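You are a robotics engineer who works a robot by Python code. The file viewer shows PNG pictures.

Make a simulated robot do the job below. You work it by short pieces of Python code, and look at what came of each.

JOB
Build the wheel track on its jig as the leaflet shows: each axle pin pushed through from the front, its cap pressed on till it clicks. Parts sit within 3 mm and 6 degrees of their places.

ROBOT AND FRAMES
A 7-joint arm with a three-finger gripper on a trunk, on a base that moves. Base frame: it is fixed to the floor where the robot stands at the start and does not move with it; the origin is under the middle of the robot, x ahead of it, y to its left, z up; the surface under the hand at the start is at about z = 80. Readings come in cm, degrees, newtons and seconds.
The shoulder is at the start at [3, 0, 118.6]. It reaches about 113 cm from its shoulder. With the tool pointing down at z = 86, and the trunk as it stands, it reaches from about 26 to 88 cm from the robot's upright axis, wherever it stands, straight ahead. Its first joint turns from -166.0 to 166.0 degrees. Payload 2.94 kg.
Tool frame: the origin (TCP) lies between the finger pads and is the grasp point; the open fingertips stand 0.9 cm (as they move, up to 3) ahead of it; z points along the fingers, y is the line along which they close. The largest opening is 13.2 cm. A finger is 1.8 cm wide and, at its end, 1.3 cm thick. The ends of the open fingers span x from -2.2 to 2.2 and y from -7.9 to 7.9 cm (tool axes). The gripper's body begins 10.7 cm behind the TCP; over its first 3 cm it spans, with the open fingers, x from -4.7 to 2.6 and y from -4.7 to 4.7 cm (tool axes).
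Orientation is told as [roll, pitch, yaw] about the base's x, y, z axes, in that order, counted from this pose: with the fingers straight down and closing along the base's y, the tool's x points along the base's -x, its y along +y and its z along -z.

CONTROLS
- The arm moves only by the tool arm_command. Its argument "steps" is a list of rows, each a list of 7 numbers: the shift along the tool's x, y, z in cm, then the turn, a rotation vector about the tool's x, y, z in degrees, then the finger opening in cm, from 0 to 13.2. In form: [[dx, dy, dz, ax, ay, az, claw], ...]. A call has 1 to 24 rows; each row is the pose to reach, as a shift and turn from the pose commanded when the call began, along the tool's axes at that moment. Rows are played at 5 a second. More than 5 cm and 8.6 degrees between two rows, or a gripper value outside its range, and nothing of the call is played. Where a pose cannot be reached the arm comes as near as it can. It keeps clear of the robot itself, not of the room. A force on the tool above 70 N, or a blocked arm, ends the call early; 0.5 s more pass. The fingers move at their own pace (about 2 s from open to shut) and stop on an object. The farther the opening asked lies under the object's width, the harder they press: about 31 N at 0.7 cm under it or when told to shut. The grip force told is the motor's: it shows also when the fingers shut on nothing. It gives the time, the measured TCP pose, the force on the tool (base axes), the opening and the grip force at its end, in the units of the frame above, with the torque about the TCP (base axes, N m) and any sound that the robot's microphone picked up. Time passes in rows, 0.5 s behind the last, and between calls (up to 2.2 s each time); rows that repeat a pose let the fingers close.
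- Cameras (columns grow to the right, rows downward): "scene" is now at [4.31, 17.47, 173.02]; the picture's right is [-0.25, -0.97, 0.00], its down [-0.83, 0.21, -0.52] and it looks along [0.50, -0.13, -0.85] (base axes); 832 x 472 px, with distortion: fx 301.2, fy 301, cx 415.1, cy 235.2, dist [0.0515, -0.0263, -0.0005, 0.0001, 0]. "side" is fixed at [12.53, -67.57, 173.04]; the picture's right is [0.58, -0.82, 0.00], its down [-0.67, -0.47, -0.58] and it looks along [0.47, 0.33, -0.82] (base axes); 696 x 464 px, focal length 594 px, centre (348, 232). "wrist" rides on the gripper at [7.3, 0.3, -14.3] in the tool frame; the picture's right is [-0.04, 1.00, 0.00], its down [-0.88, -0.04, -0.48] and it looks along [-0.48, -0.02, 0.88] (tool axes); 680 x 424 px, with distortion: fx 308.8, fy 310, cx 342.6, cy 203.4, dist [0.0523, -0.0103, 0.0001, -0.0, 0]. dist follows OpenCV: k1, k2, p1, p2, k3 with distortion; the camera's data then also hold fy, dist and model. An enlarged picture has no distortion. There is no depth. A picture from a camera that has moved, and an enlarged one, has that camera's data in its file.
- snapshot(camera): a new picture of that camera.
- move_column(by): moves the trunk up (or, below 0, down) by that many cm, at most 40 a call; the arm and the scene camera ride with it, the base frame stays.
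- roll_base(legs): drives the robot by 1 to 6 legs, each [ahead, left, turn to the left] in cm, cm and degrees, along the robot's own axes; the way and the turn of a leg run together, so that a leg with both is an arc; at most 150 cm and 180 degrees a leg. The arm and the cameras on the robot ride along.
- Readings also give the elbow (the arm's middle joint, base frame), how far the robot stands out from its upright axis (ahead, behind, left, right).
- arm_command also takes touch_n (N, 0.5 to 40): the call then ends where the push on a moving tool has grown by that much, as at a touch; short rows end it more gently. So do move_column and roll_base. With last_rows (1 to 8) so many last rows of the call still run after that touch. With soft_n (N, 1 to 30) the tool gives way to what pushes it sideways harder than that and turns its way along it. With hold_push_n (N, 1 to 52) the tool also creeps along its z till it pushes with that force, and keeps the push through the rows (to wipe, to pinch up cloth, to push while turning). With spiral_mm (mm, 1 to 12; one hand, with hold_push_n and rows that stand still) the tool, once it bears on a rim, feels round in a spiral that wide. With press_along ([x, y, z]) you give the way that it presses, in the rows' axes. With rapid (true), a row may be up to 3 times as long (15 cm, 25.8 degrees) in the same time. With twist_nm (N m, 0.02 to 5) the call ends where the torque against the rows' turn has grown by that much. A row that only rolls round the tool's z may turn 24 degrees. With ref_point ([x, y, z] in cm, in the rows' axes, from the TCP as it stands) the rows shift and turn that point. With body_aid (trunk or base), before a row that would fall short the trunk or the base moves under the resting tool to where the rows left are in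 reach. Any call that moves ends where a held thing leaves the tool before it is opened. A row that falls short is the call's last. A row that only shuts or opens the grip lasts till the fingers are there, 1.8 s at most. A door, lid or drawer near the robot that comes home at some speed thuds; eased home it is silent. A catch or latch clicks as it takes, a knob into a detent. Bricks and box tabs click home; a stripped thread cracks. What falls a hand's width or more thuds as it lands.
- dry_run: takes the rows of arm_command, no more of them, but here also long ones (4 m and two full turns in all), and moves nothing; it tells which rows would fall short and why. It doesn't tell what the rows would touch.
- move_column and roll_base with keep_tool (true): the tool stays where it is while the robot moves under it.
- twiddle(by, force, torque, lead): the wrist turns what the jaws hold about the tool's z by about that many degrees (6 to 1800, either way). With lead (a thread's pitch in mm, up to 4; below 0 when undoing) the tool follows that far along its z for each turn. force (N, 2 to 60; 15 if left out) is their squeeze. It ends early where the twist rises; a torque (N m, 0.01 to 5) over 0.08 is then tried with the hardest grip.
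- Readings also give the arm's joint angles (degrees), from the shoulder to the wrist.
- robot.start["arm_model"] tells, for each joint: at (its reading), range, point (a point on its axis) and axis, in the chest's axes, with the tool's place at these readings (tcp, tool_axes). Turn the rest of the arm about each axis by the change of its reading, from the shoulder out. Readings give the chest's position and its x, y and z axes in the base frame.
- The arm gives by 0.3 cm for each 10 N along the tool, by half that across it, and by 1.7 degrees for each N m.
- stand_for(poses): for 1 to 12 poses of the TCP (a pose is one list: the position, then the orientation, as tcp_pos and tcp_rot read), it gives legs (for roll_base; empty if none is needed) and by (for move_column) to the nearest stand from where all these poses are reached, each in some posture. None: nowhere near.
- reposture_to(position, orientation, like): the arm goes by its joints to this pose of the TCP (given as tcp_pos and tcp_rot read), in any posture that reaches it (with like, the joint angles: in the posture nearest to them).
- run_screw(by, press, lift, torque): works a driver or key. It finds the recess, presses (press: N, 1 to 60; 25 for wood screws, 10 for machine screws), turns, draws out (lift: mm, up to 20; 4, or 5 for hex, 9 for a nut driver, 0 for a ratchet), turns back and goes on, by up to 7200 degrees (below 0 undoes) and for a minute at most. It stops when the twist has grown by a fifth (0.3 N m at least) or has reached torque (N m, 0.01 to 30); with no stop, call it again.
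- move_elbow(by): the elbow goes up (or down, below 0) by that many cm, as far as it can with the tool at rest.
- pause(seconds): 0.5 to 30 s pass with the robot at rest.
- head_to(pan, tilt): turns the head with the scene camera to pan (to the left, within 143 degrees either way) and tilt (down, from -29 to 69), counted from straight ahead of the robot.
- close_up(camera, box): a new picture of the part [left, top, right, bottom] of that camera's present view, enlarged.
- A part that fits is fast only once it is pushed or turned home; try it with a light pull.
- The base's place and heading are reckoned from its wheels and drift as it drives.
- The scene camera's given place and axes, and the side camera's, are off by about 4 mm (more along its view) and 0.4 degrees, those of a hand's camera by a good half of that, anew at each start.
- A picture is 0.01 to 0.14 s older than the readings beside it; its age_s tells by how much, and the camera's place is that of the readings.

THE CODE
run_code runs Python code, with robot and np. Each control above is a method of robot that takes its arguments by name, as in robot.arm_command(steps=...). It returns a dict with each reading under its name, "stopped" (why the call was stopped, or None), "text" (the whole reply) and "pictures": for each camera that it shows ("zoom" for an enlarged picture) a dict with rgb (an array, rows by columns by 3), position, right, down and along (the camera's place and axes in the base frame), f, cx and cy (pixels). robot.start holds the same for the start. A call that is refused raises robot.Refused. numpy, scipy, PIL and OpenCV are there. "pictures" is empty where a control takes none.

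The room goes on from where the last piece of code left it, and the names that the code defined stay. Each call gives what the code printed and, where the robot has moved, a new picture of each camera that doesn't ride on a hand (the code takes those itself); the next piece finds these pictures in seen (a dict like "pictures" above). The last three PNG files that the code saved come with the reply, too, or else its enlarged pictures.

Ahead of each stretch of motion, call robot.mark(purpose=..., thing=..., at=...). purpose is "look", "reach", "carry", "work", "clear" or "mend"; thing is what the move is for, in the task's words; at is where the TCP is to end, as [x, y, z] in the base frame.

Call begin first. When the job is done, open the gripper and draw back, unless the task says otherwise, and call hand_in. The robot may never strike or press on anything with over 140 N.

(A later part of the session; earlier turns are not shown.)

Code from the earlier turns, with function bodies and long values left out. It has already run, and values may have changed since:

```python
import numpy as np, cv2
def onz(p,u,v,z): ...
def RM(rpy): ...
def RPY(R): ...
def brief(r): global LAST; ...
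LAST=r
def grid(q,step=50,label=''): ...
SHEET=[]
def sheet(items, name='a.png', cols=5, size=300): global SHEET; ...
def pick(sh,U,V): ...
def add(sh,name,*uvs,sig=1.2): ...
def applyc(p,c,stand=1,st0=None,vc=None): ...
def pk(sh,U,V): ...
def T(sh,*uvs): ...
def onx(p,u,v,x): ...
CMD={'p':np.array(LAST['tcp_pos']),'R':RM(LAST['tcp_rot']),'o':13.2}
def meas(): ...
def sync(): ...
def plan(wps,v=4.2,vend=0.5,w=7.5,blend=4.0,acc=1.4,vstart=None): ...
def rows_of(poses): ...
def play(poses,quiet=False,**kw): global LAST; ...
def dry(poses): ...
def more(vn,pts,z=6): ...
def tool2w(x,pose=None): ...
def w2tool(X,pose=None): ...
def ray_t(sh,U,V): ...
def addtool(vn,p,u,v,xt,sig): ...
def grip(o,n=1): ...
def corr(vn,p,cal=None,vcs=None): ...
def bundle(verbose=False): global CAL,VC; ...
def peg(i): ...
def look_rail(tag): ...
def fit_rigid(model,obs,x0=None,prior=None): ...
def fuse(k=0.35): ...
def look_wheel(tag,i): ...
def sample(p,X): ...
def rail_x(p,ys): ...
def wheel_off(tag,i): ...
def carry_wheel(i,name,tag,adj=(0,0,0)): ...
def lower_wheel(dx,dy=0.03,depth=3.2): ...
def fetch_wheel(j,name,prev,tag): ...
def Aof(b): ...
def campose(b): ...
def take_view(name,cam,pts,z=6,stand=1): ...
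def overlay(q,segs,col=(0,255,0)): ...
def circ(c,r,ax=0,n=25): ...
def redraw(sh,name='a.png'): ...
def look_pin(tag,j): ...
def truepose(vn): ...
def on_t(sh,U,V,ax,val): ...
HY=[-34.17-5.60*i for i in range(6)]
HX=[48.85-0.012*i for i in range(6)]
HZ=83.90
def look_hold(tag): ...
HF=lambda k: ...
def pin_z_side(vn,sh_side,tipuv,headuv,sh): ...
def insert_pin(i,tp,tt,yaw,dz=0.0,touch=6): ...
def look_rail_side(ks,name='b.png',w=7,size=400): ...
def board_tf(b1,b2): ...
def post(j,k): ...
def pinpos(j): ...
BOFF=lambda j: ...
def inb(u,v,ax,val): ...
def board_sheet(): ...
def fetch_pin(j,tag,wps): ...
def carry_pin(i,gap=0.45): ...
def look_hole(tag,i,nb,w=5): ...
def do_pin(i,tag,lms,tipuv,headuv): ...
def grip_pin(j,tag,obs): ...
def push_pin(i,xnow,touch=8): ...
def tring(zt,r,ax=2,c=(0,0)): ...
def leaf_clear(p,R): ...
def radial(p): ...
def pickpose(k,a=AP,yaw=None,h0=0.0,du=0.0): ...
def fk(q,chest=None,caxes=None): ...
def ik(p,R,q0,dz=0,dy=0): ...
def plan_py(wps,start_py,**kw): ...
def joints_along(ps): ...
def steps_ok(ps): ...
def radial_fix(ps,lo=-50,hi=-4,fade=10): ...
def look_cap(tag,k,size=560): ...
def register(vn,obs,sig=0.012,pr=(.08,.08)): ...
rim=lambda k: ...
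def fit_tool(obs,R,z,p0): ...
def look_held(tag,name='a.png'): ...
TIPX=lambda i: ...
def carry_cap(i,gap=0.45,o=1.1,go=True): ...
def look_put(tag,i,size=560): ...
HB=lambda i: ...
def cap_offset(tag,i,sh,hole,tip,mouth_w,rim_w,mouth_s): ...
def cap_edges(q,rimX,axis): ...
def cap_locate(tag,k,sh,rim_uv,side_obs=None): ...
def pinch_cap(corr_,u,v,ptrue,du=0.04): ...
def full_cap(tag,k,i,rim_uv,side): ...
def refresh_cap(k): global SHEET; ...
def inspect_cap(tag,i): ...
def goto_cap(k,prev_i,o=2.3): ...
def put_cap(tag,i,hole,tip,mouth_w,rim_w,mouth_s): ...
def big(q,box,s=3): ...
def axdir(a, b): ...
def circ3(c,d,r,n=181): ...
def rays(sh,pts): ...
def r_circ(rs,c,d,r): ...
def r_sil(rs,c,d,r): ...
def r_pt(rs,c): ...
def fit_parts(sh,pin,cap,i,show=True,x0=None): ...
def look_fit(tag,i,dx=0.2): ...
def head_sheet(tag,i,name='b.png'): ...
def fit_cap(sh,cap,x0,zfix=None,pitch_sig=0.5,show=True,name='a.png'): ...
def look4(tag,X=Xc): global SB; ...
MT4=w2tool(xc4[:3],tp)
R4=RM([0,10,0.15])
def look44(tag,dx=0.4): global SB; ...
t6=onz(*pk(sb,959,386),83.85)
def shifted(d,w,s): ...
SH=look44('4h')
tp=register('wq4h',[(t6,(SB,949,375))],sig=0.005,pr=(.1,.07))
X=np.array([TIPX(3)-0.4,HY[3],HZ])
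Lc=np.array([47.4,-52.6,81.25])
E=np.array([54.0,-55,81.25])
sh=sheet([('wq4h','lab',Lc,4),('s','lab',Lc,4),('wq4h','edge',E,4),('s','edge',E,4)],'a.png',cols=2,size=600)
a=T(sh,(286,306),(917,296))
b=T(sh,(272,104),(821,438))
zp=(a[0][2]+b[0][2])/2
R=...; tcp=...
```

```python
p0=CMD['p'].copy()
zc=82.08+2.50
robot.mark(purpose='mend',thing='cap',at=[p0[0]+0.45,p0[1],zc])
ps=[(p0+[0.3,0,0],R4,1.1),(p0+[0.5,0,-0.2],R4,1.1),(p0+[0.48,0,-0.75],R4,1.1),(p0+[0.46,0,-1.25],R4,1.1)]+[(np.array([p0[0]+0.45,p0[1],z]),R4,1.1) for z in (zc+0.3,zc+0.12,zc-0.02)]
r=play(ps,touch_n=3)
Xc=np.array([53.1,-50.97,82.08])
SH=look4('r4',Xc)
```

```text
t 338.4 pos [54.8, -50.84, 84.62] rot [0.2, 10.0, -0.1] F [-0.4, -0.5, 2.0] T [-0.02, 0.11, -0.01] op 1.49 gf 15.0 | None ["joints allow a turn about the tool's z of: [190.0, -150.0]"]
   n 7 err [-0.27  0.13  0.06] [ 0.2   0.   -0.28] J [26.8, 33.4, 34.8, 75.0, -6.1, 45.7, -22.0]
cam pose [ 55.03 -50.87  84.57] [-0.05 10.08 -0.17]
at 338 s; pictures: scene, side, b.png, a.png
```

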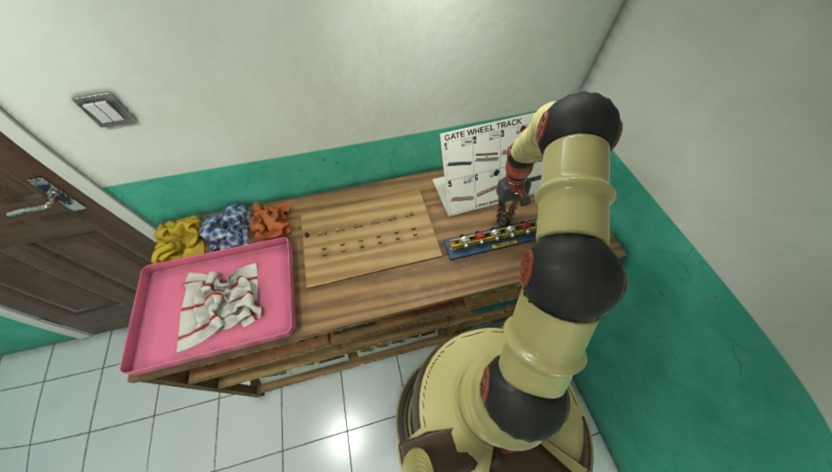

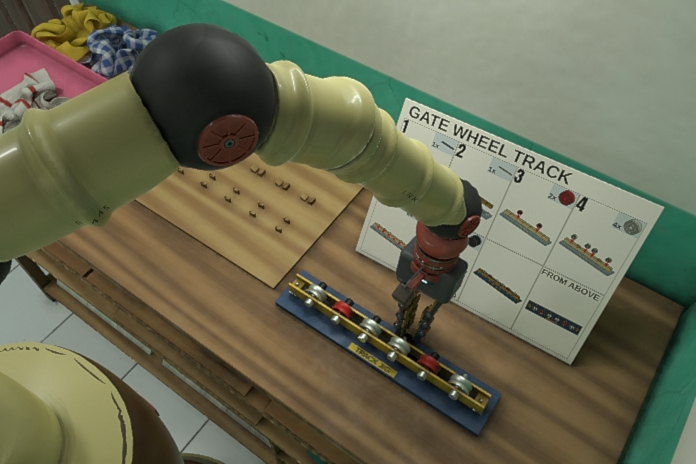

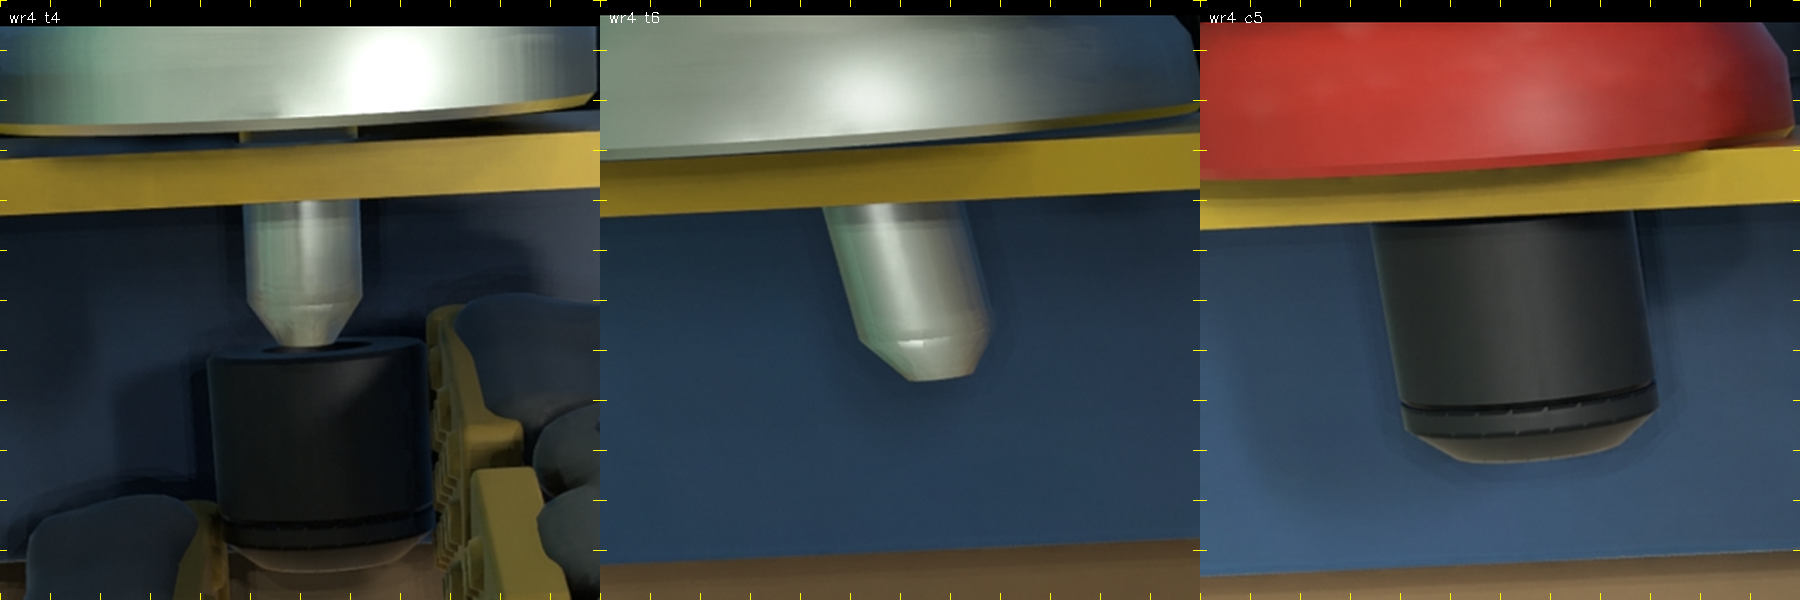

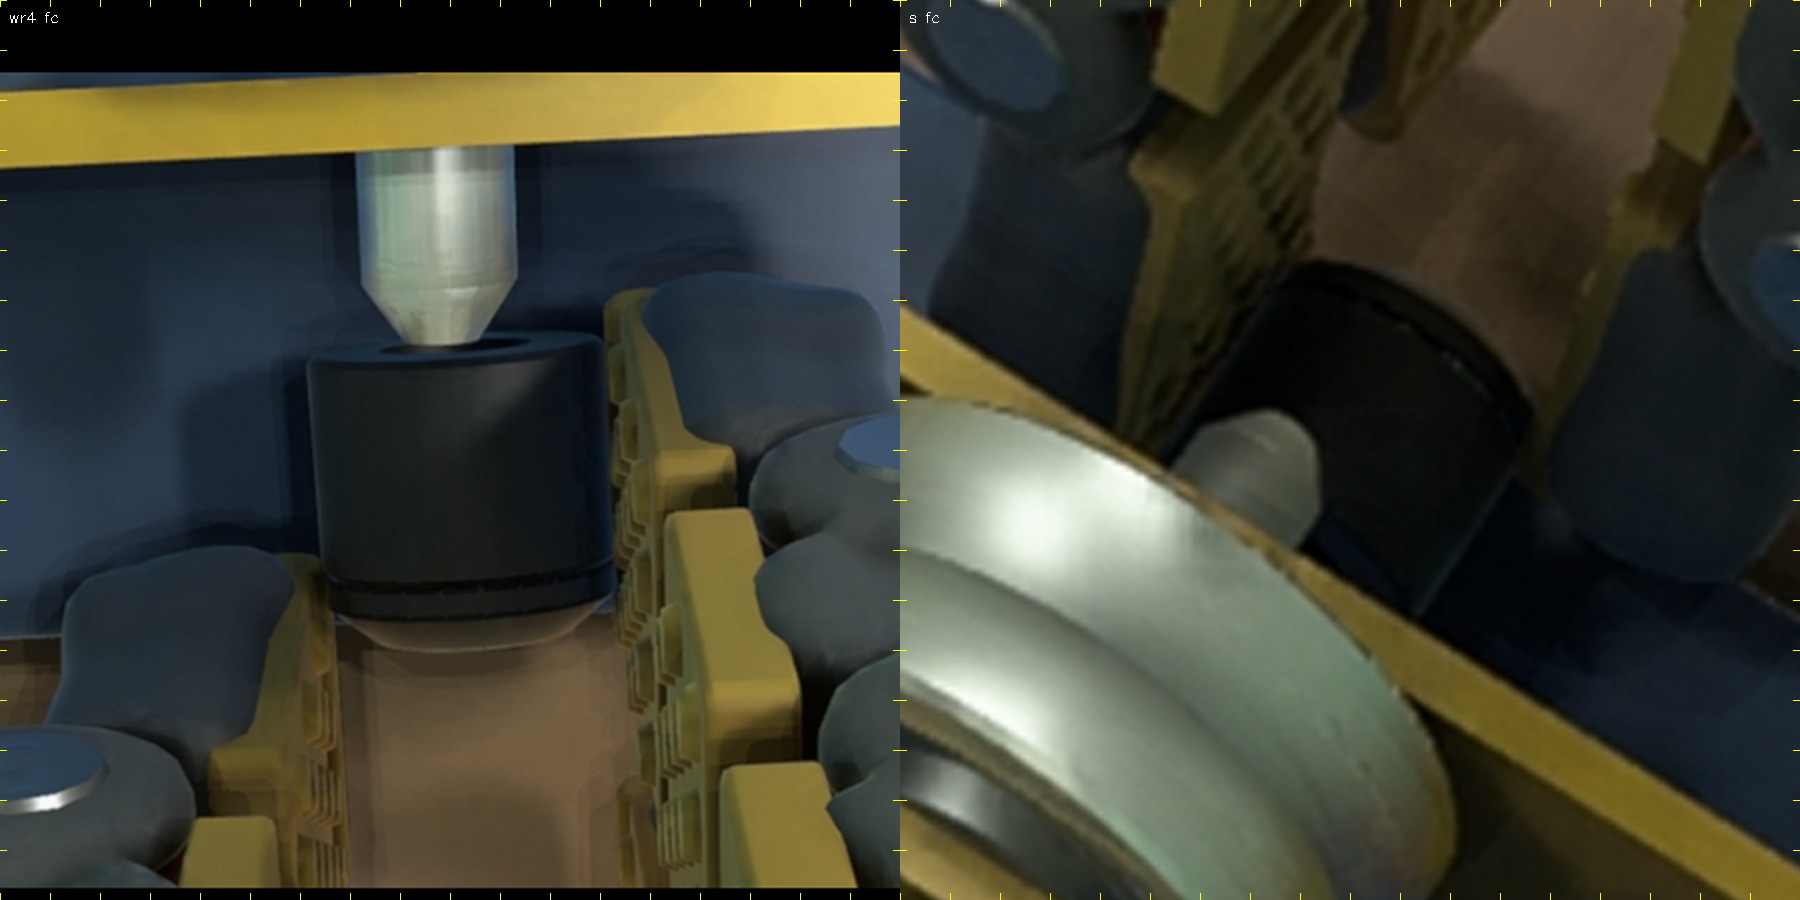

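```python
tp=register('wr4',[(t6,(SB,941,376))],sig=0.005,pr=(.1,.07)); Mp=onz(*pk(SH,455,346),82.08); print(tp[0],Mp,tool2w(MT4,tp))
G=36.0; RG=RM([0,G,0.4]); cg=np.array([0.95,0,2.95]); ag=np.array([np.cos(np.radians(G)),0,np.sin(np.radians(G))]); ug=np.array([ag[2],0,-ag[0]])
MG=cg+1.10*ag+0.06*ug; print('MG',MG)
p0=CMD['p'].copy(); c0=p0+R4@cg; pe=Mp-RG@MG+[0.08,-0.04,0.04]; c1=pe+RG@cg; print(c0,c1)
ps=[(p0,R4,2.1)]
play(ps,quiet=True)
ps=[]
for f in (0.15,0.4,0.65,0.87,1.0):
    R=RM([0,10+(G-10)*f,0.15+0.25*f]); c=c0+(c1-c0)*min(1,f*1.5); ps.append((c-R@cg,R,2.1))
print(steps_ok(ps),leaf_clear(*ps[-1][:2])); r=play(ps)
SH=look4('r4b',Xc)
```

```text
reg [-0.15 -0.06  0.02 -0.    0.   -0.01] res [0.]
[ 54.89 -50.93  84.6 ] [ 52.44 -50.97  82.08] [ 52.46 -50.97  82.07]
MG [1.88 0.   3.55]
[ 53.62 -50.98  81.82] [ 53.62 -51.01  82.06]
(np.float64(0.31), np.float64(6.5)) 1.79
t 340.7 pos [55.88, -50.99, 83.87] rot [0.4, 36.0, 0.1] F [-0.3, -1.1, -0.6] T [0.02, -0.02, 0.02] op 2.13 gf 0.1 | None ["joints allow a turn about the tool's z of: [190.0, -150.0]"]
   n 5 err [-0.25 -0.   -0.02] [ 0.32  0.   -0.54] J [22.7, 55.3, 23.3, 55.6, -13.0, 79.6, -16.4]
cam pose [ 55.98 -51.04  83.87] [ 0.22 36.    0.11]
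at 341 s; pictures: scene, side, b.png, a.png
```

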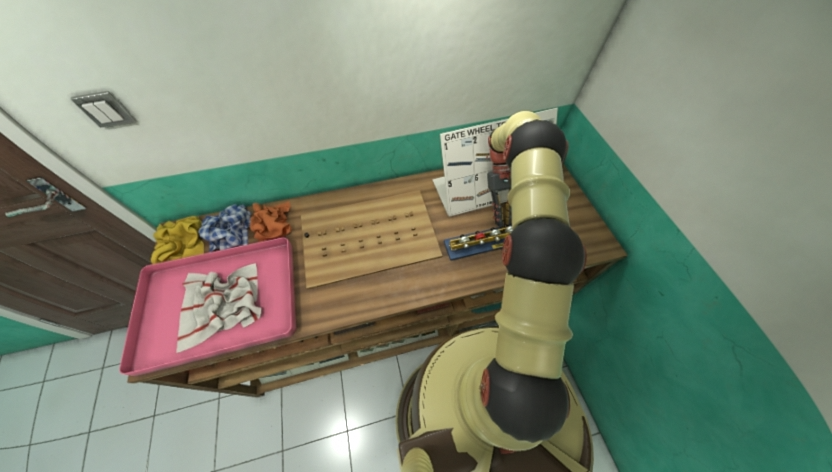

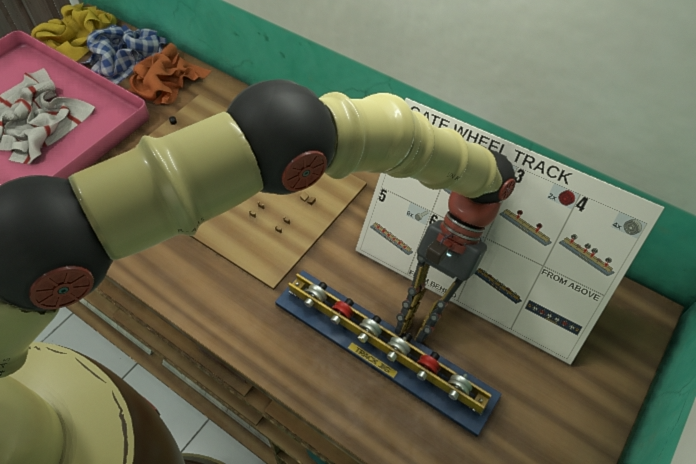

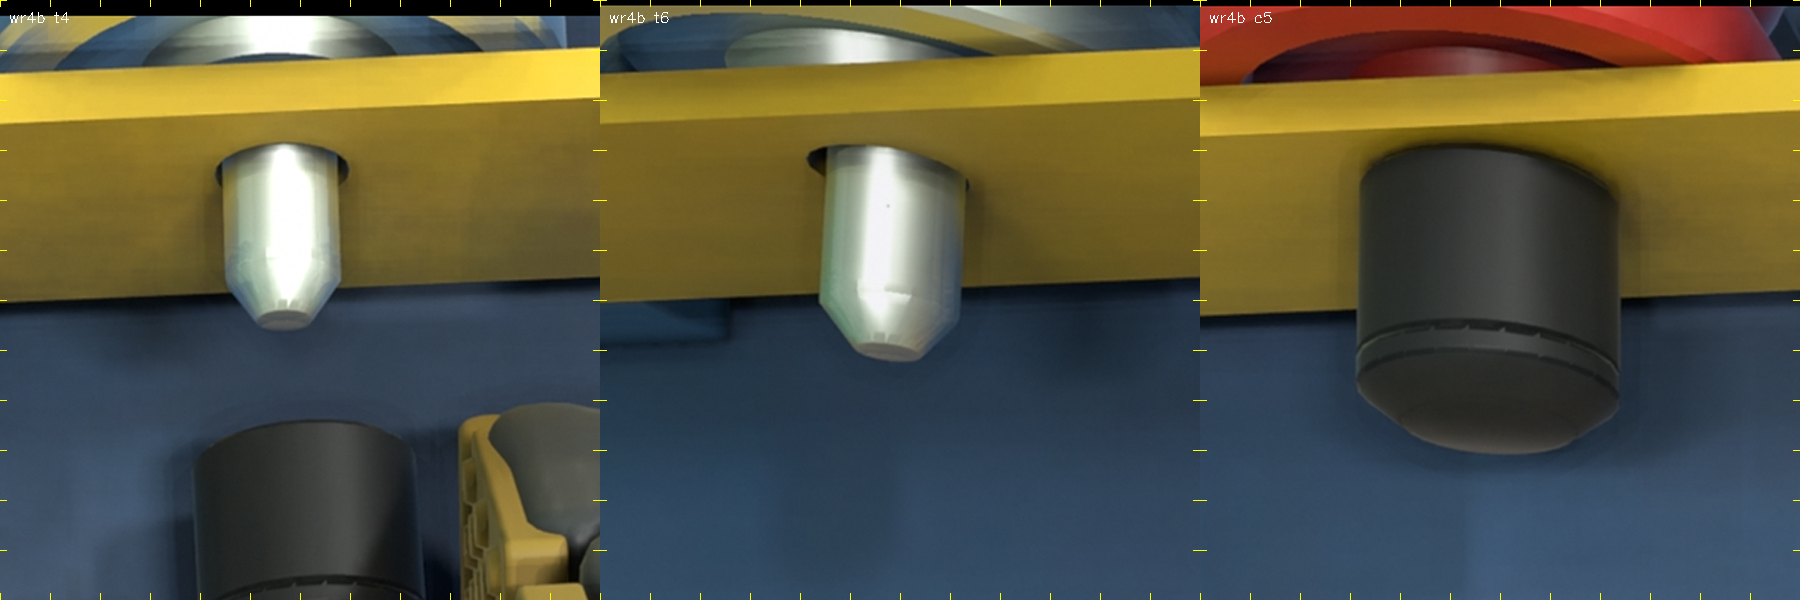

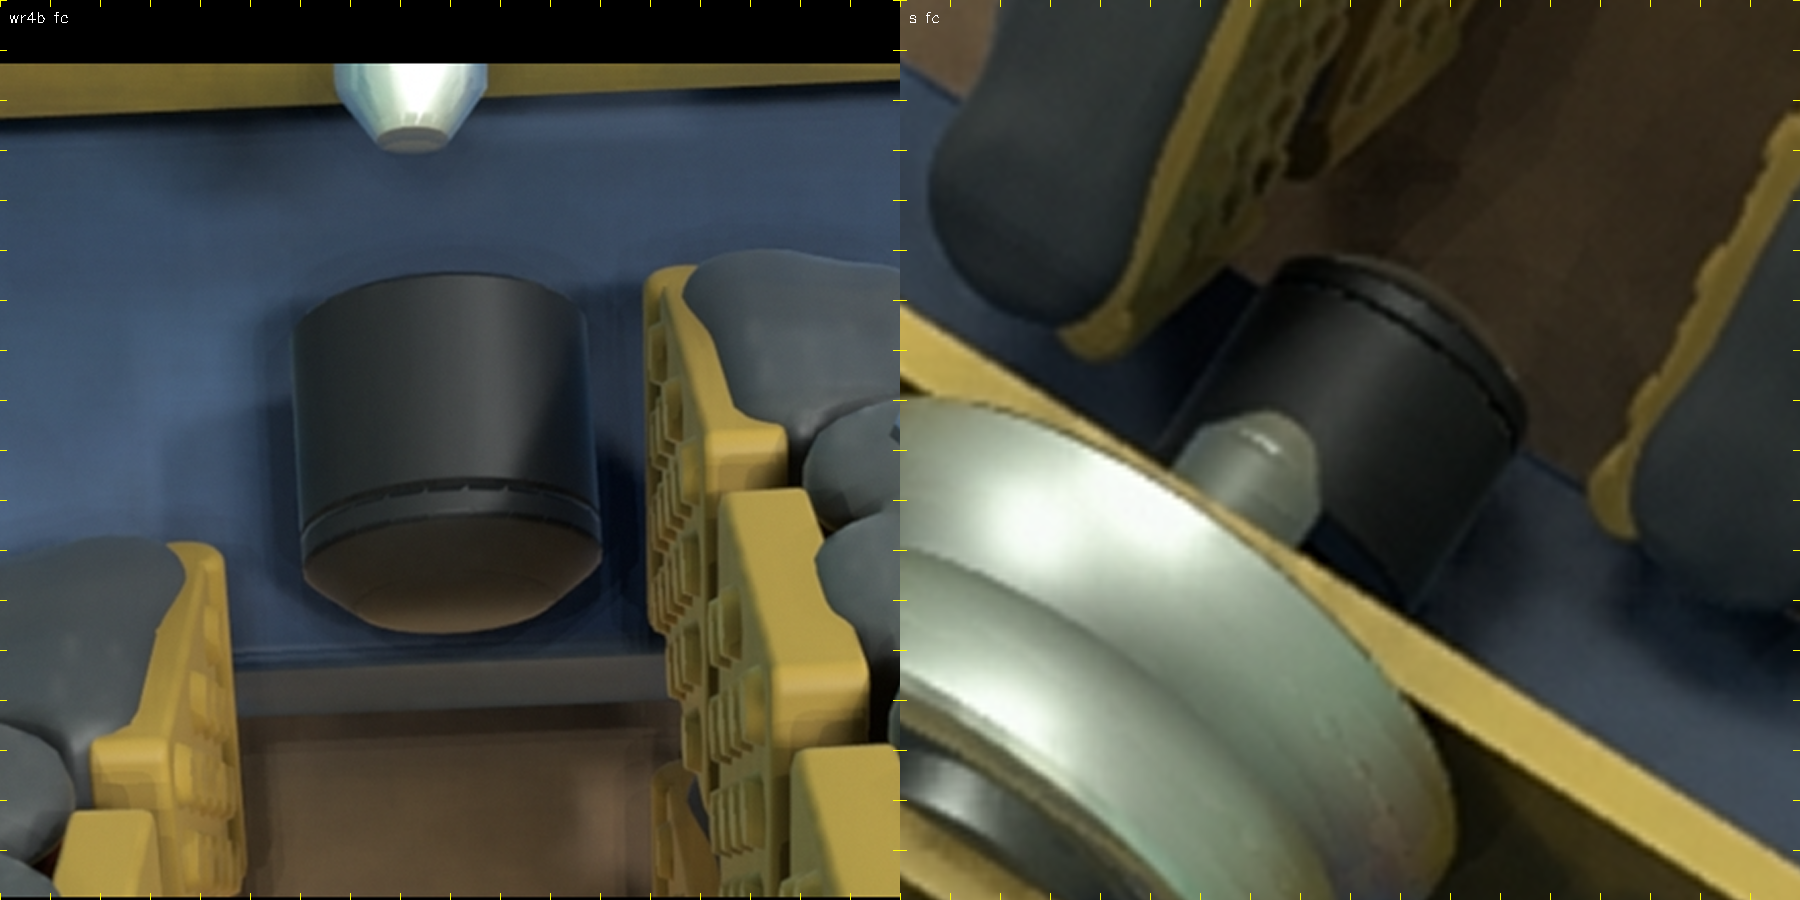

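```python
tp=register('wr4b',[(HB(3),(SB,282,172)),(HB(5),(SB,888,172))],sig=0.005,pr=(.1,.07)); print(tp[0],RPY(tp[1]),tp[0]-CMD['p'])
cap={'sil':[(293,345),(301,520),(588,335),(599,510),(1170,430),(1260,295),(1430,590),(1505,465)],'mouth':[(300,315),(350,287),(445,272),(520,278),(570,298)],'groove':[(360,490),(450,479),(540,485),(1340,288),(1420,325),(1480,378)]}
xc4=fit_cap(SH,cap,[52.45,-50.95,82.08,0,0],zfix=(82.08,0.02))
mt=w2tool(xc4[:3],tp); print('mouth in tool',mt,'wanted',MG,'shift',tp[1]@(mt-MG))
print('cap5 was',w2tool(np.array([52.85,-56.53,83.91]),truepose('wq5b')),w2tool(np.array([52.46,-56.53,83.93]),truepose('wq5d')))
t4=onz(*pk(SB,284,320),83.85); print('tip4',t4)
```

```text
reg [ 0.01  0.08 -0.05  0.   -0.   -0.01] res [0. 0.]
[ 55.99 -50.96  83.82] [ 0.23 36.    0.1 ] [-0.14  0.03 -0.07]
mouth [52.481, -50.929, 82.09] pitch,yaw [1.3  1.02] rms 1.25 sd [0.005, 0.005, 0.009, 0.417, 0.373]
mouth in tool [1.82 0.03 3.46] wanted [1.88 0.   3.55] shift [0.09 0.03 0.04]
cap5 was [ 1.72 -0.02  3.74] [ 1.76 -0.02  3.54]
tip4 [ 52.21 -50.99  83.85]
at 341 s; pictures: a.png
```

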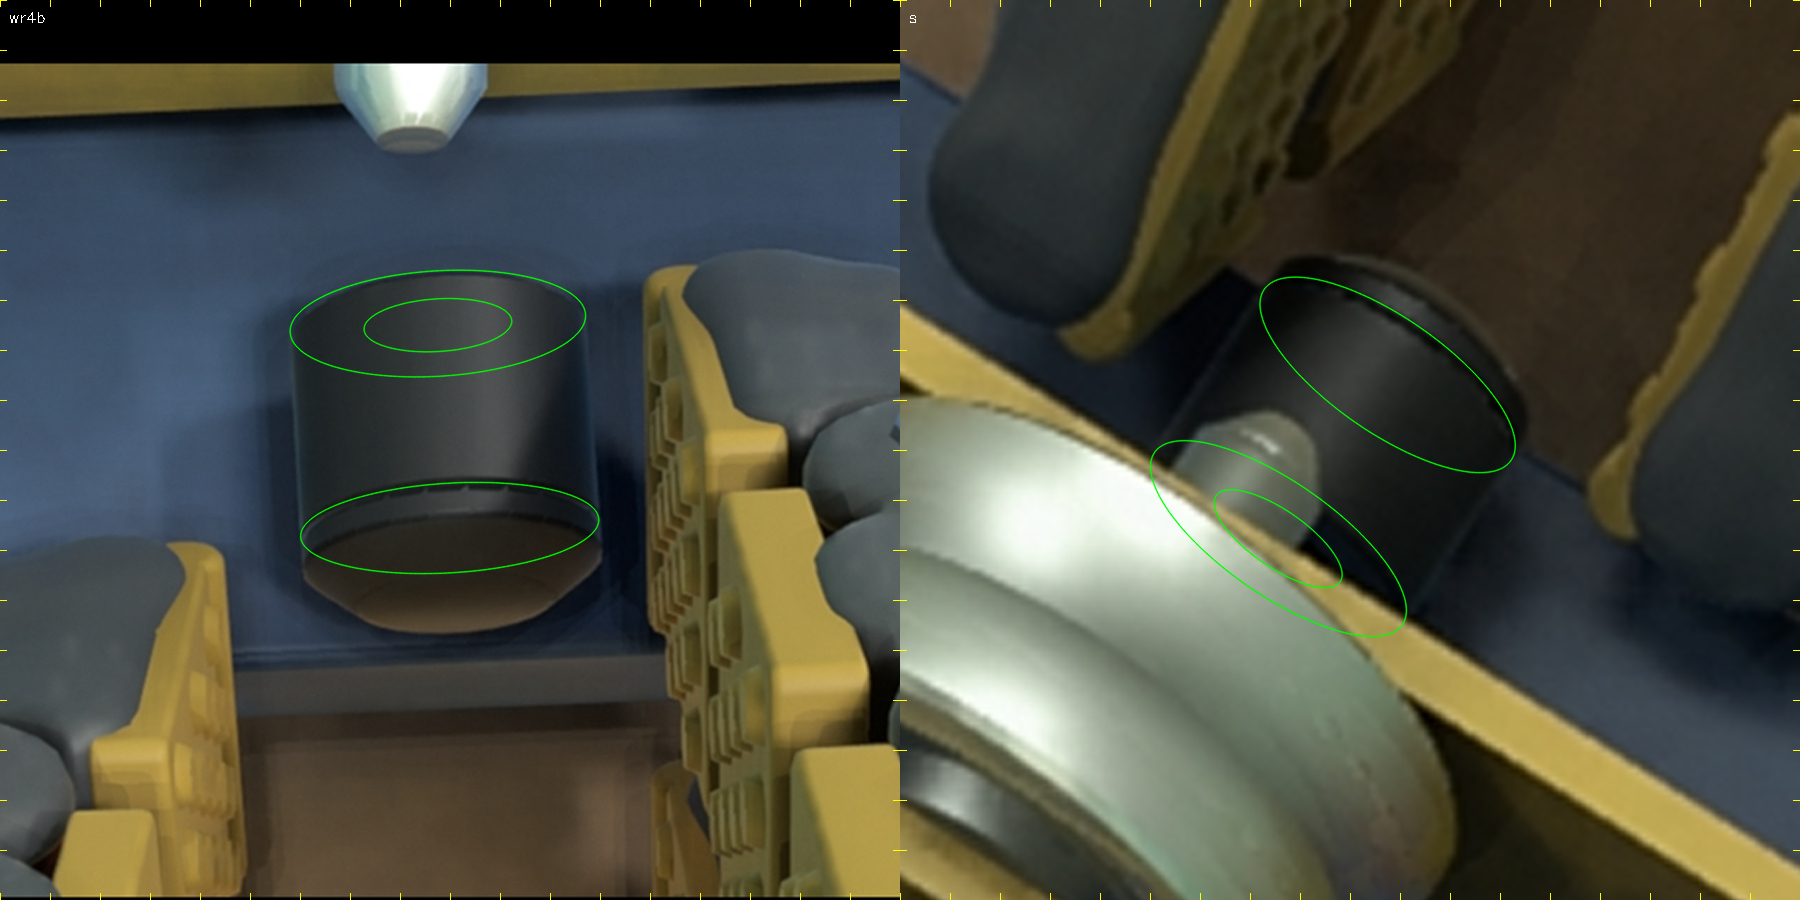

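```python
p0=CMD['p'].copy(); d=np.array([0.05,0.02,0.02])
r=play([(p0+d,RG,1.9),(p0+d,RG,1.1),(p0+d,RG,1.1),(p0+d,RG,1.1)])
SH=look4('r4c',Xc)
```

```text
t 342.3 pos [56.2, -50.89, 83.75] rot [0.1, 36.2, -0.1] F [0.3, -0.8, 1.6] T [-0.02, 0.05, -0.02] op 1.46 gf 14.8 | None ['mean force: [-0.04, -0.27, 0.66]', "joints allow a turn about the tool's z of: [190.0, -150.0]"]
   n 4 err [ 0.02  0.08 -0.16] [ 0.08  0.2  -0.56] J [22.6, 55.7, 23.0, 55.2, -13.1, 80.0, -16.2]
cam pose [ 56.2  -50.86  83.79] [ 0.1  36.26 -0.01]
at 342 s; pictures: scene, side, b.png, a.png
```

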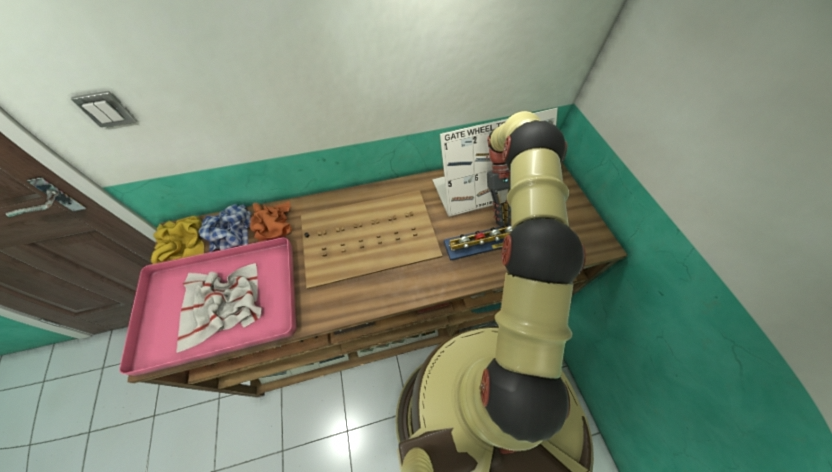

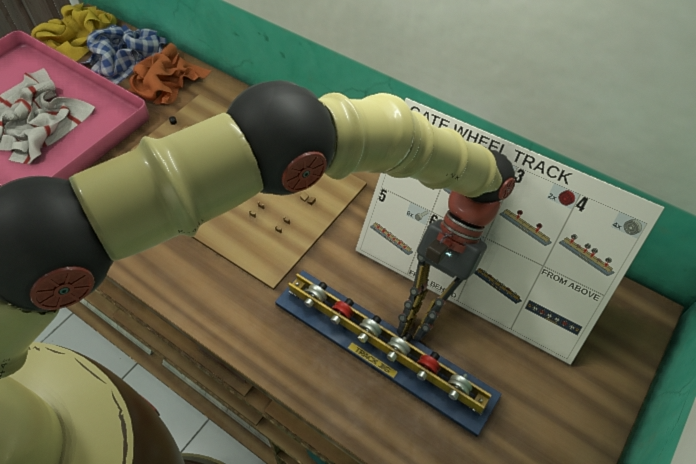

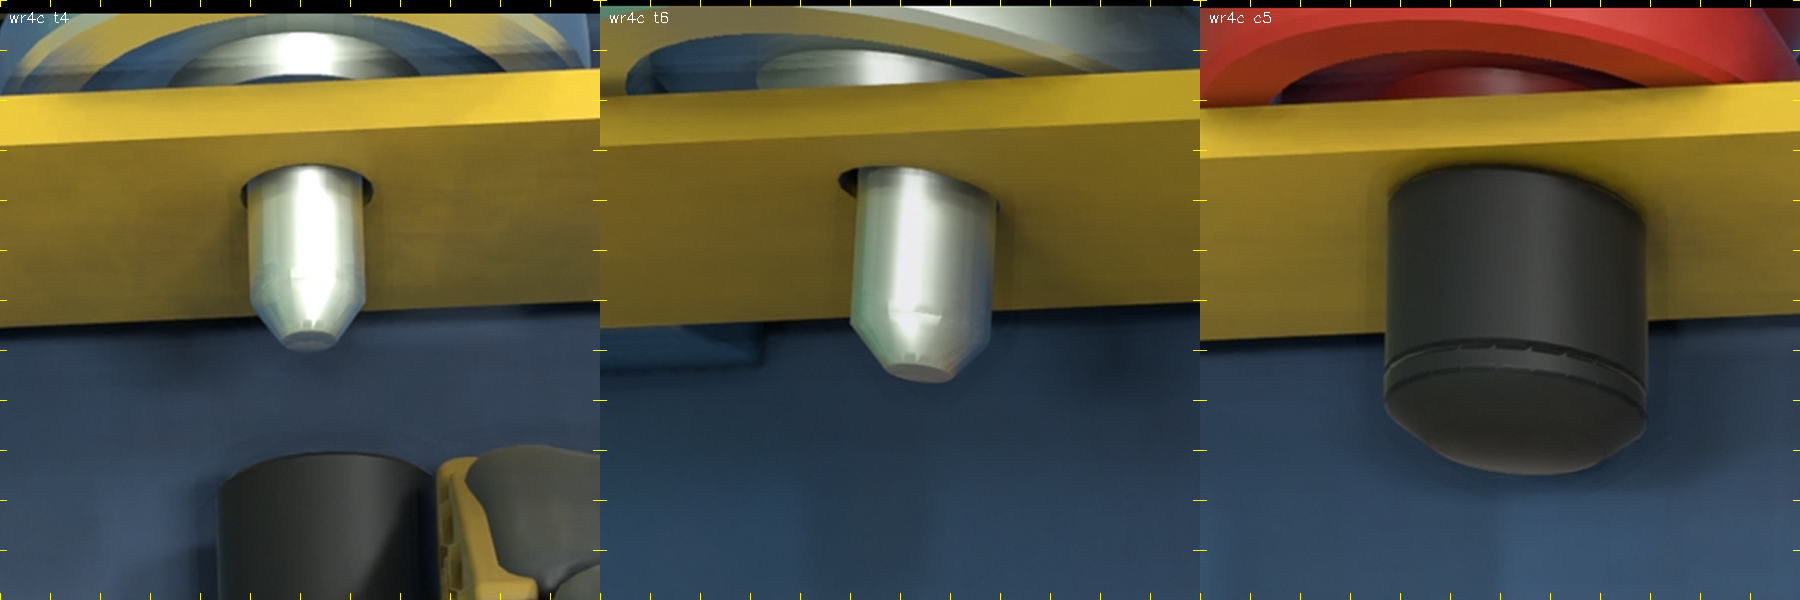

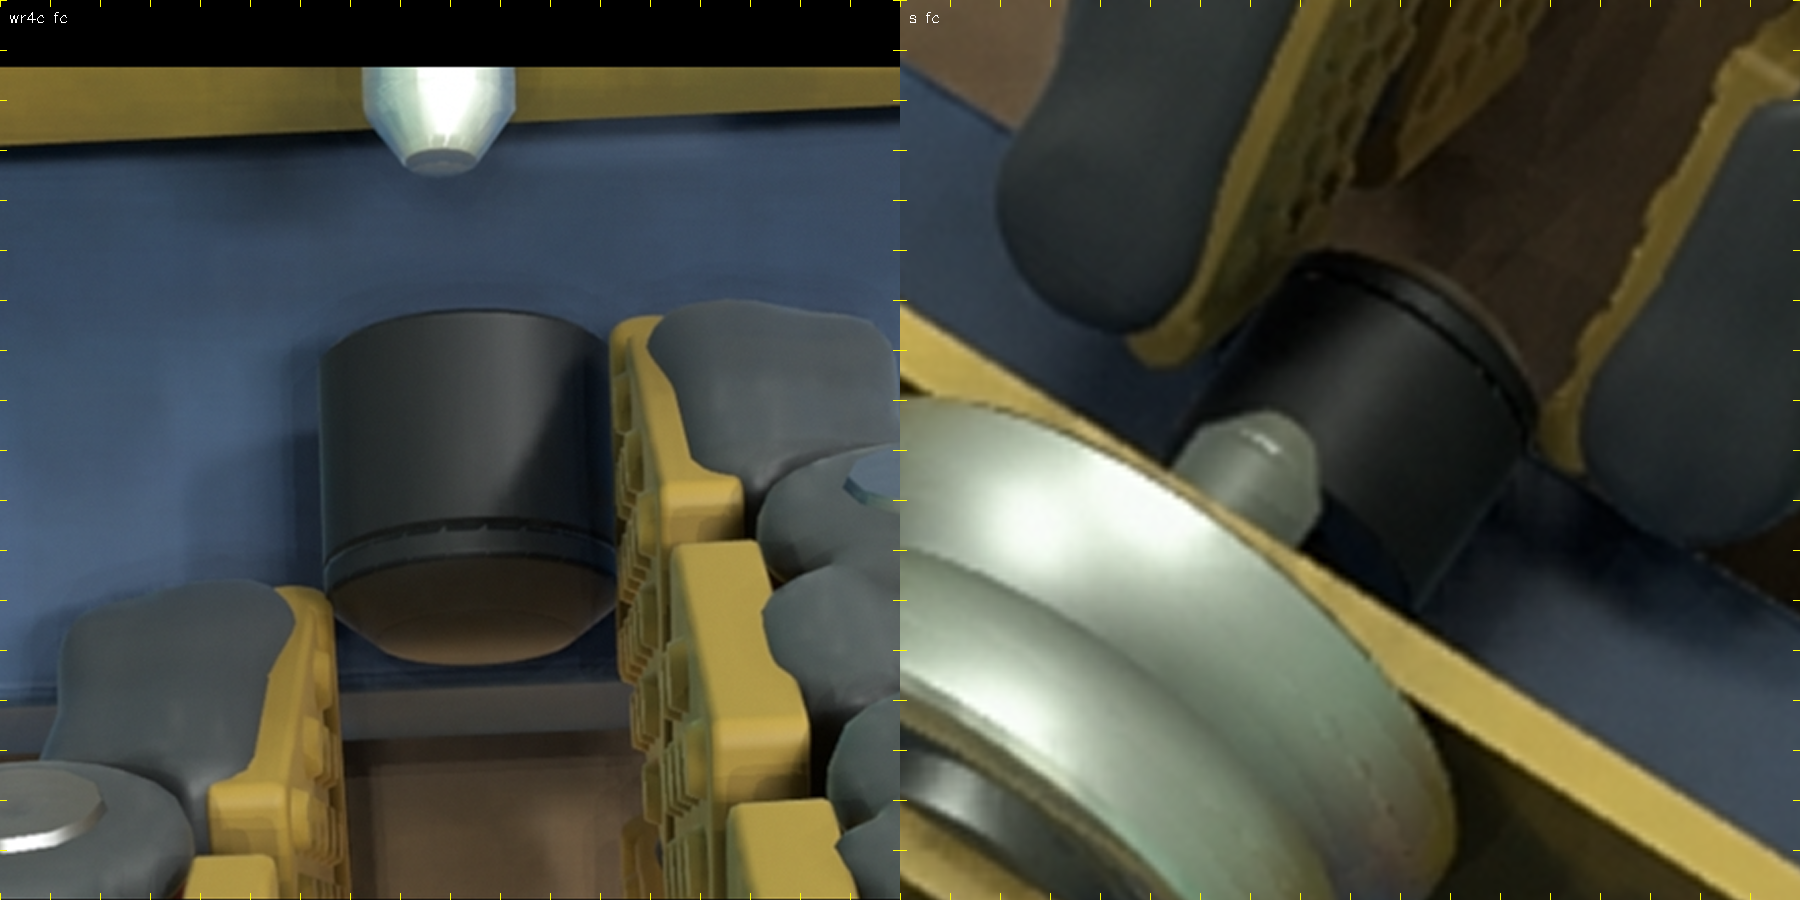

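```python
tp=register('wr4c',[(HB(3),(SB,307,193)),(HB(5),(SB,919,194))],sig=0.005,pr=(.1,.07)); print(tp[0],RPY(tp[1]),tp[0]-CMD['p'])
cap={'sil':[(319,385),(325,555),(610,380),(1181,425),(1271,292),(1440,585),(1515,462)],'mouth':[(326,353),(376,324),(470,310),(545,317),(595,338)],'groove':[(385,530),(475,519),(565,526),(1351,284),(1431,321),(1491,374)]}
xc4=fit_cap(SH,cap,[52.5,-50.95,82.08,0,0],zfix=(82.08,0.02),show=False,pitch_sig=3)
MT4=w2tool(xc4[:3],tp); print(MT4)
p0=CMD['p'].copy(); d=np.array([52.36,-50.985,83.92])-xc4[:3]; print(d)
robot.mark(purpose='carry',thing='cap',at=list(p0+d))
r=play([(p0+[0.03,0,0.35],RG,1.1),(p0+[0.08,d[1],1.1],RG,1.1),(p0+[0.05,d[1],d[2]-0.1],RG,1.1),(p0+d,RG,1.1)])
def look45(tag,i,dx=0.2):
    X=np.array([TIPX(i)+dx,HY[i],HZ]); j=5 if i<5 else 3
    V=take_view('wq'+tag,'wrist',{'z6':X,'nb':HB(j)+[.5,0,0],'head':HF(i)+[-.5,0,0]},z=6); more('s',{'z6':X,'headn':HF(i)+[-.5,0,0]},z=6)
    print('cam pose',V['pos'],RPY(V['R']))
    sheet([('wq'+tag,'head',HF(i)+[-.5,0,0],3.6),('wq'+tag,'nb',HB(j)+[.5,0,0],3.6),('s','headn',HF(i)+[-.5,0,0],3.6)],'b.png',cols=3,size=600); global SB; SB=SHEET
    overlay(SB[2],[circ(HF(i)+[-.94,0,-.07],.66)]); redraw(SB,'b.png')
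    sh=sheet([('wq'+tag,'z6',X,3.6),('s','z6',X+[0.3,0,0],3.6)],'a.png',cols=2,size=900)
    sh[1]['rgb']=(255*(sh[1]['rgb']/255.)**0.6).astype(np.uint8); redraw(sh)
    return sh
SH=look45('4i',3)
```

```text
reg [-0.1  -0.07  0.01 -0.01  0.   -0.03] res [0. 0.]
[ 56.1  -50.93  83.8 ] [ 0.08 36.26 -0.05] [-0.08  0.04 -0.11]
mouth [52.563, -50.955, 82.049] pitch,yaw [2.61 0.67] rms 0.84 sd [0.005, 0.005, 0.007, 0.458, 0.395]
[ 1.81 -0.04  3.5 ]
[-0.2  -0.03  1.87]
t 343.4 pos [55.9, -50.93, 85.62] rot [0.2, 36.0, 0.1] F [0.5, 0.2, 0.1] T [0.02, 0.0, -0.04] op 1.46 gf 14.5 | None ["joints allow a turn about the tool's z of: [190.0, -150.0]"]
   n 4 err [-0.07  0.07 -0.16] [ 0.16  0.   -0.42] J [22.7, 53.5, 23.1, 56.7, -13.1, 80.5, -16.4]
cam pose [ 56.08 -50.85  85.69] [ 0.09 36.02  0.02]
at 343 s; pictures: scene, side, b.png, a.png
```

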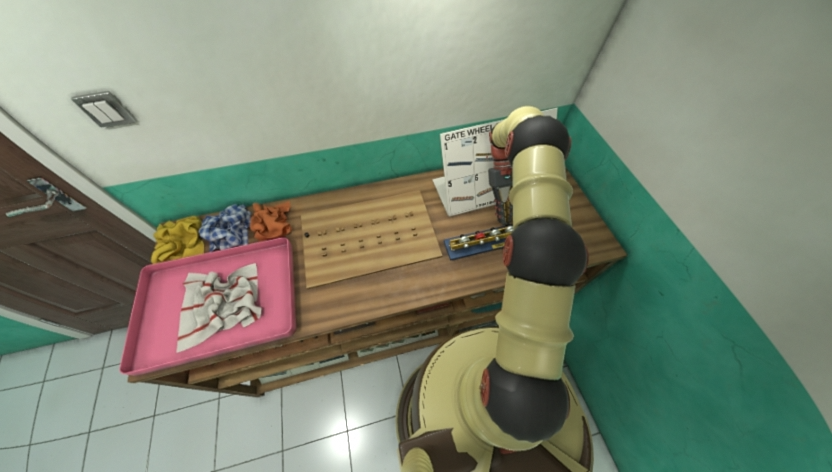

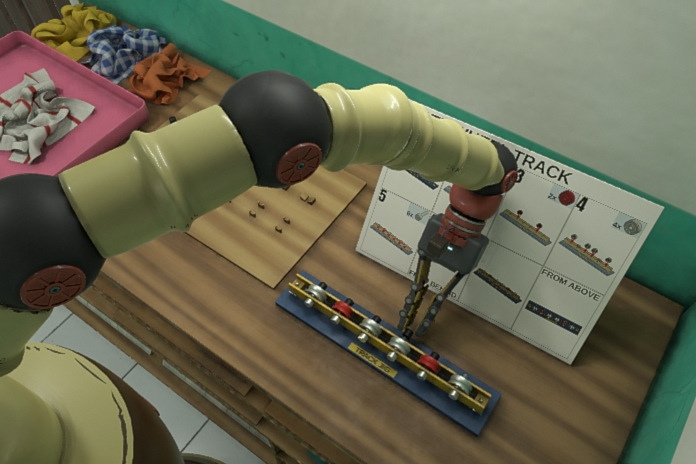

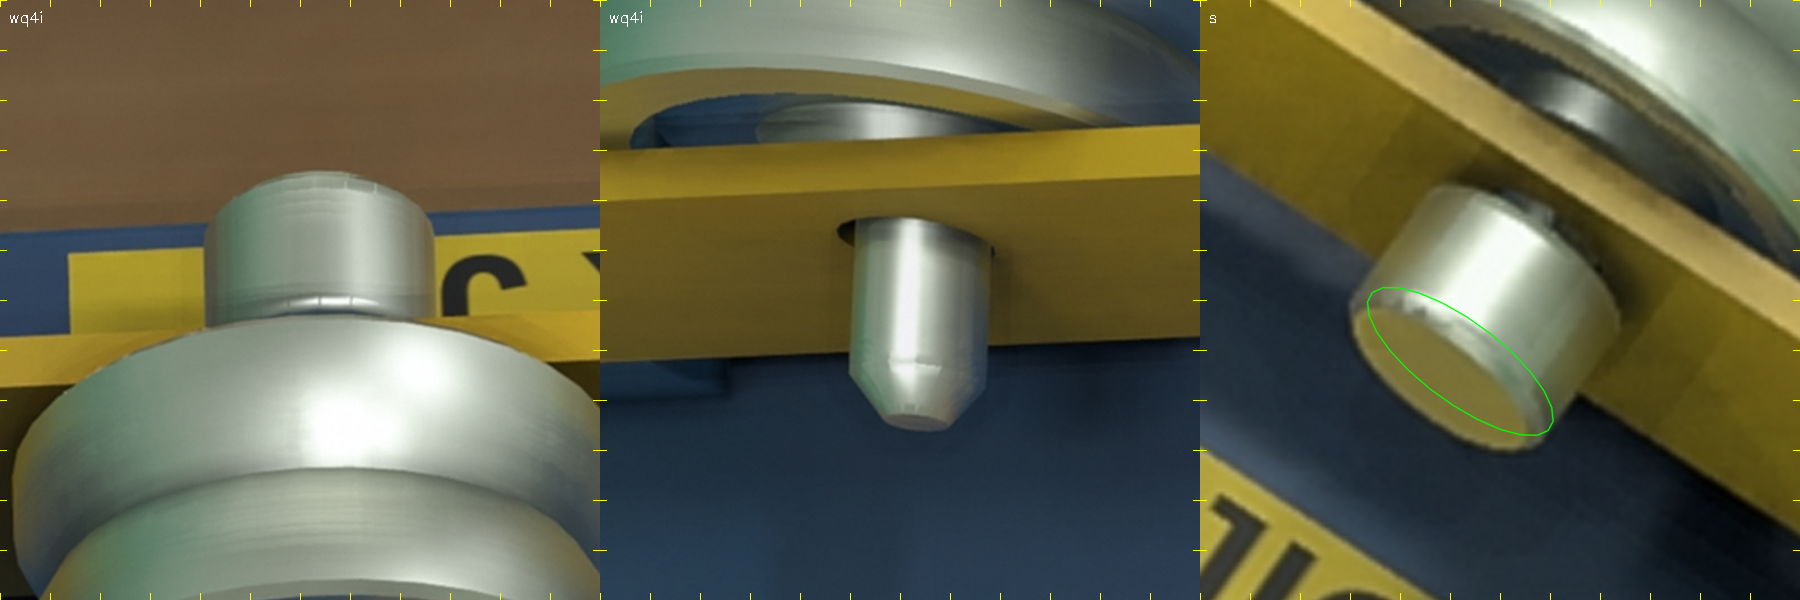

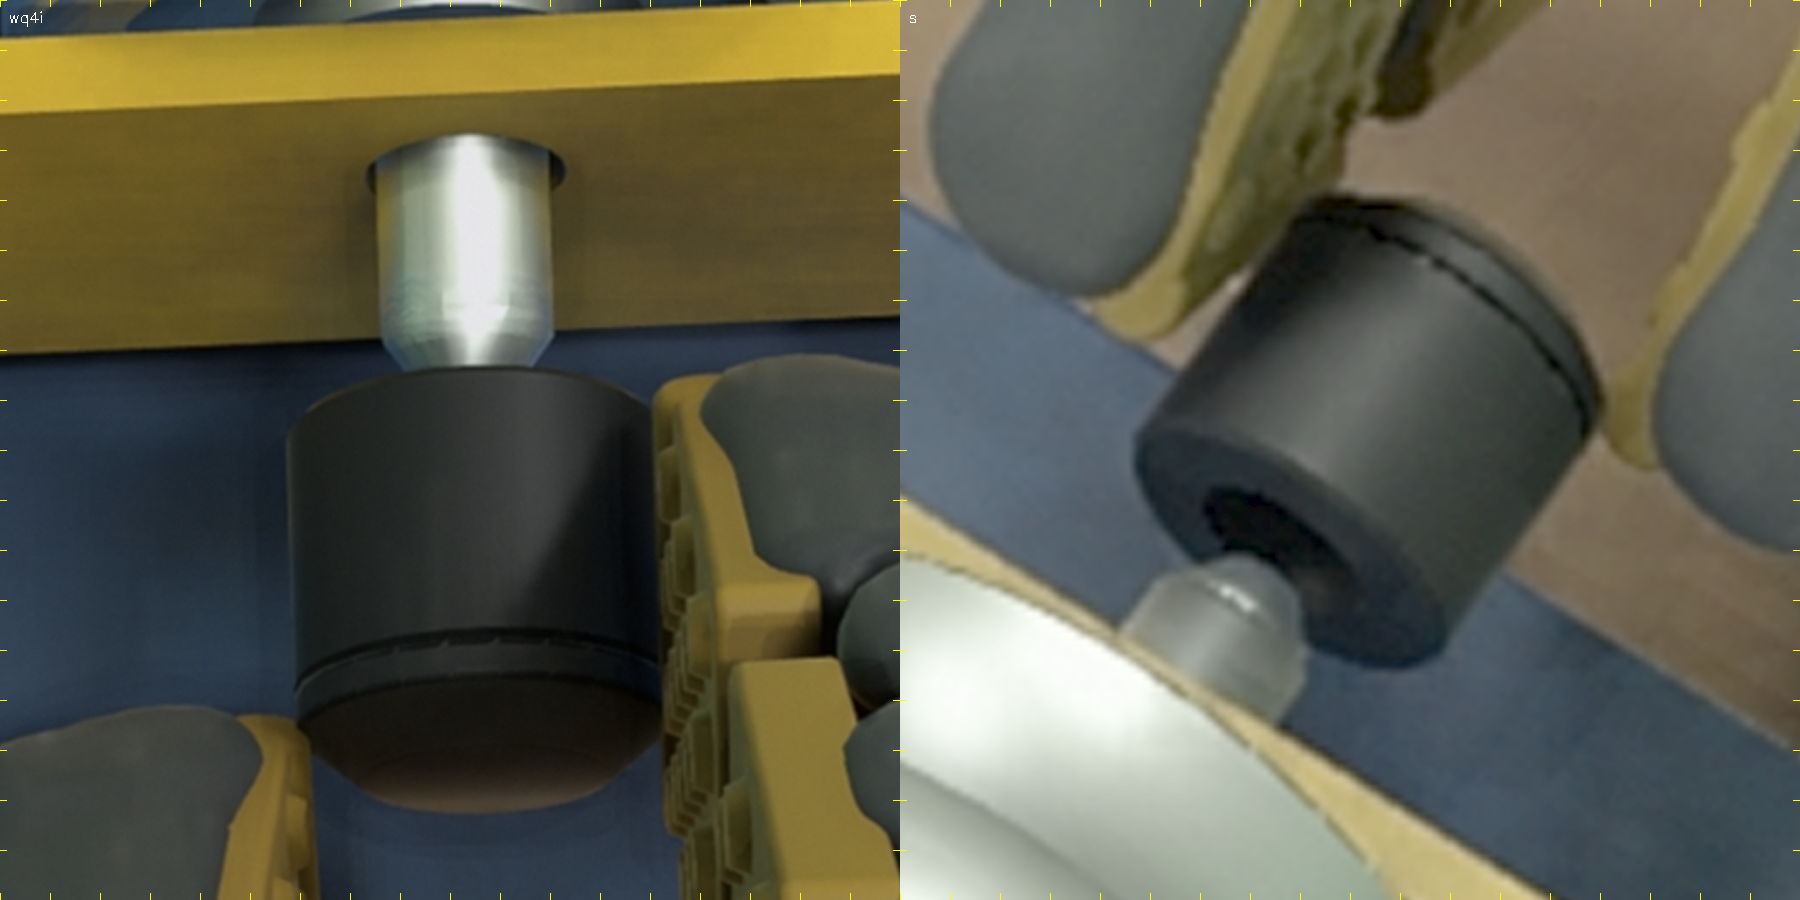

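```python
tp=register('wq4i',[(HB(3),(SH,466,174)),(HB(5),(SB,916,242))],sig=0.005,pr=(.1,.07)); print(tp[0],RPY(tp[1]),tp[0]-CMD['p'],'model',tool2w(MT4,tp))
pinA={'sil':[(377,200),(381,320),(551,195),(554,315),(1125,630),(1150,594),(1285,715),(1300,690)],'flat':[(1243,553),(1268,562)],'sh':[(468,303),(382,338),(555,332),(1160,578),(1307,672)]}
capA={'sil':[(287,460),(294,670),(1156,403),(1228,298),(1462,625),(1575,452)],'mouth':[(312,408),(362,381),(412,369),(472,365),(532,368),(592,381),(645,404),(1134,462),(1156,520),(1350,658),(1396,668),(1436,657)],'bore':[(1204,512),(1232,486),(1355,590),(1307,514)],'groove':[(362,644),(482,628),(612,639),(1377,229),(1477,285),(1547,350)]}
x0=np.array([52.2,-50.98,83.85,0,0,52.36,-50.96,83.9,0,1,.35,.27,.74,.37,.16,1.06])
xf=fit_parts(SH,pinA,capA,3,x0=x0)
```

```text
reg [-0.15 -0.11 -0.04 -0.01  0.   -0.04] res [0. 0.]
[ 55.94 -50.96  85.65] [ 0.08 36.02 -0.03] [-0.04  0.04 -0.13] model [ 52.41 -50.99  83.88]
tip [ 52.24 -50.99  83.85] pitch,yaw [ 0.74 -0.27] | mouth [ 52.39 -50.97  83.91] pitch,yaw [ 1.42 -0.39] | dims [0.35 0.28 0.74 0.35 0.16 1.06] rms 1.07
mouth-tip [0.149, 0.018, 0.06]
at 343 s; pictures: a.png
```

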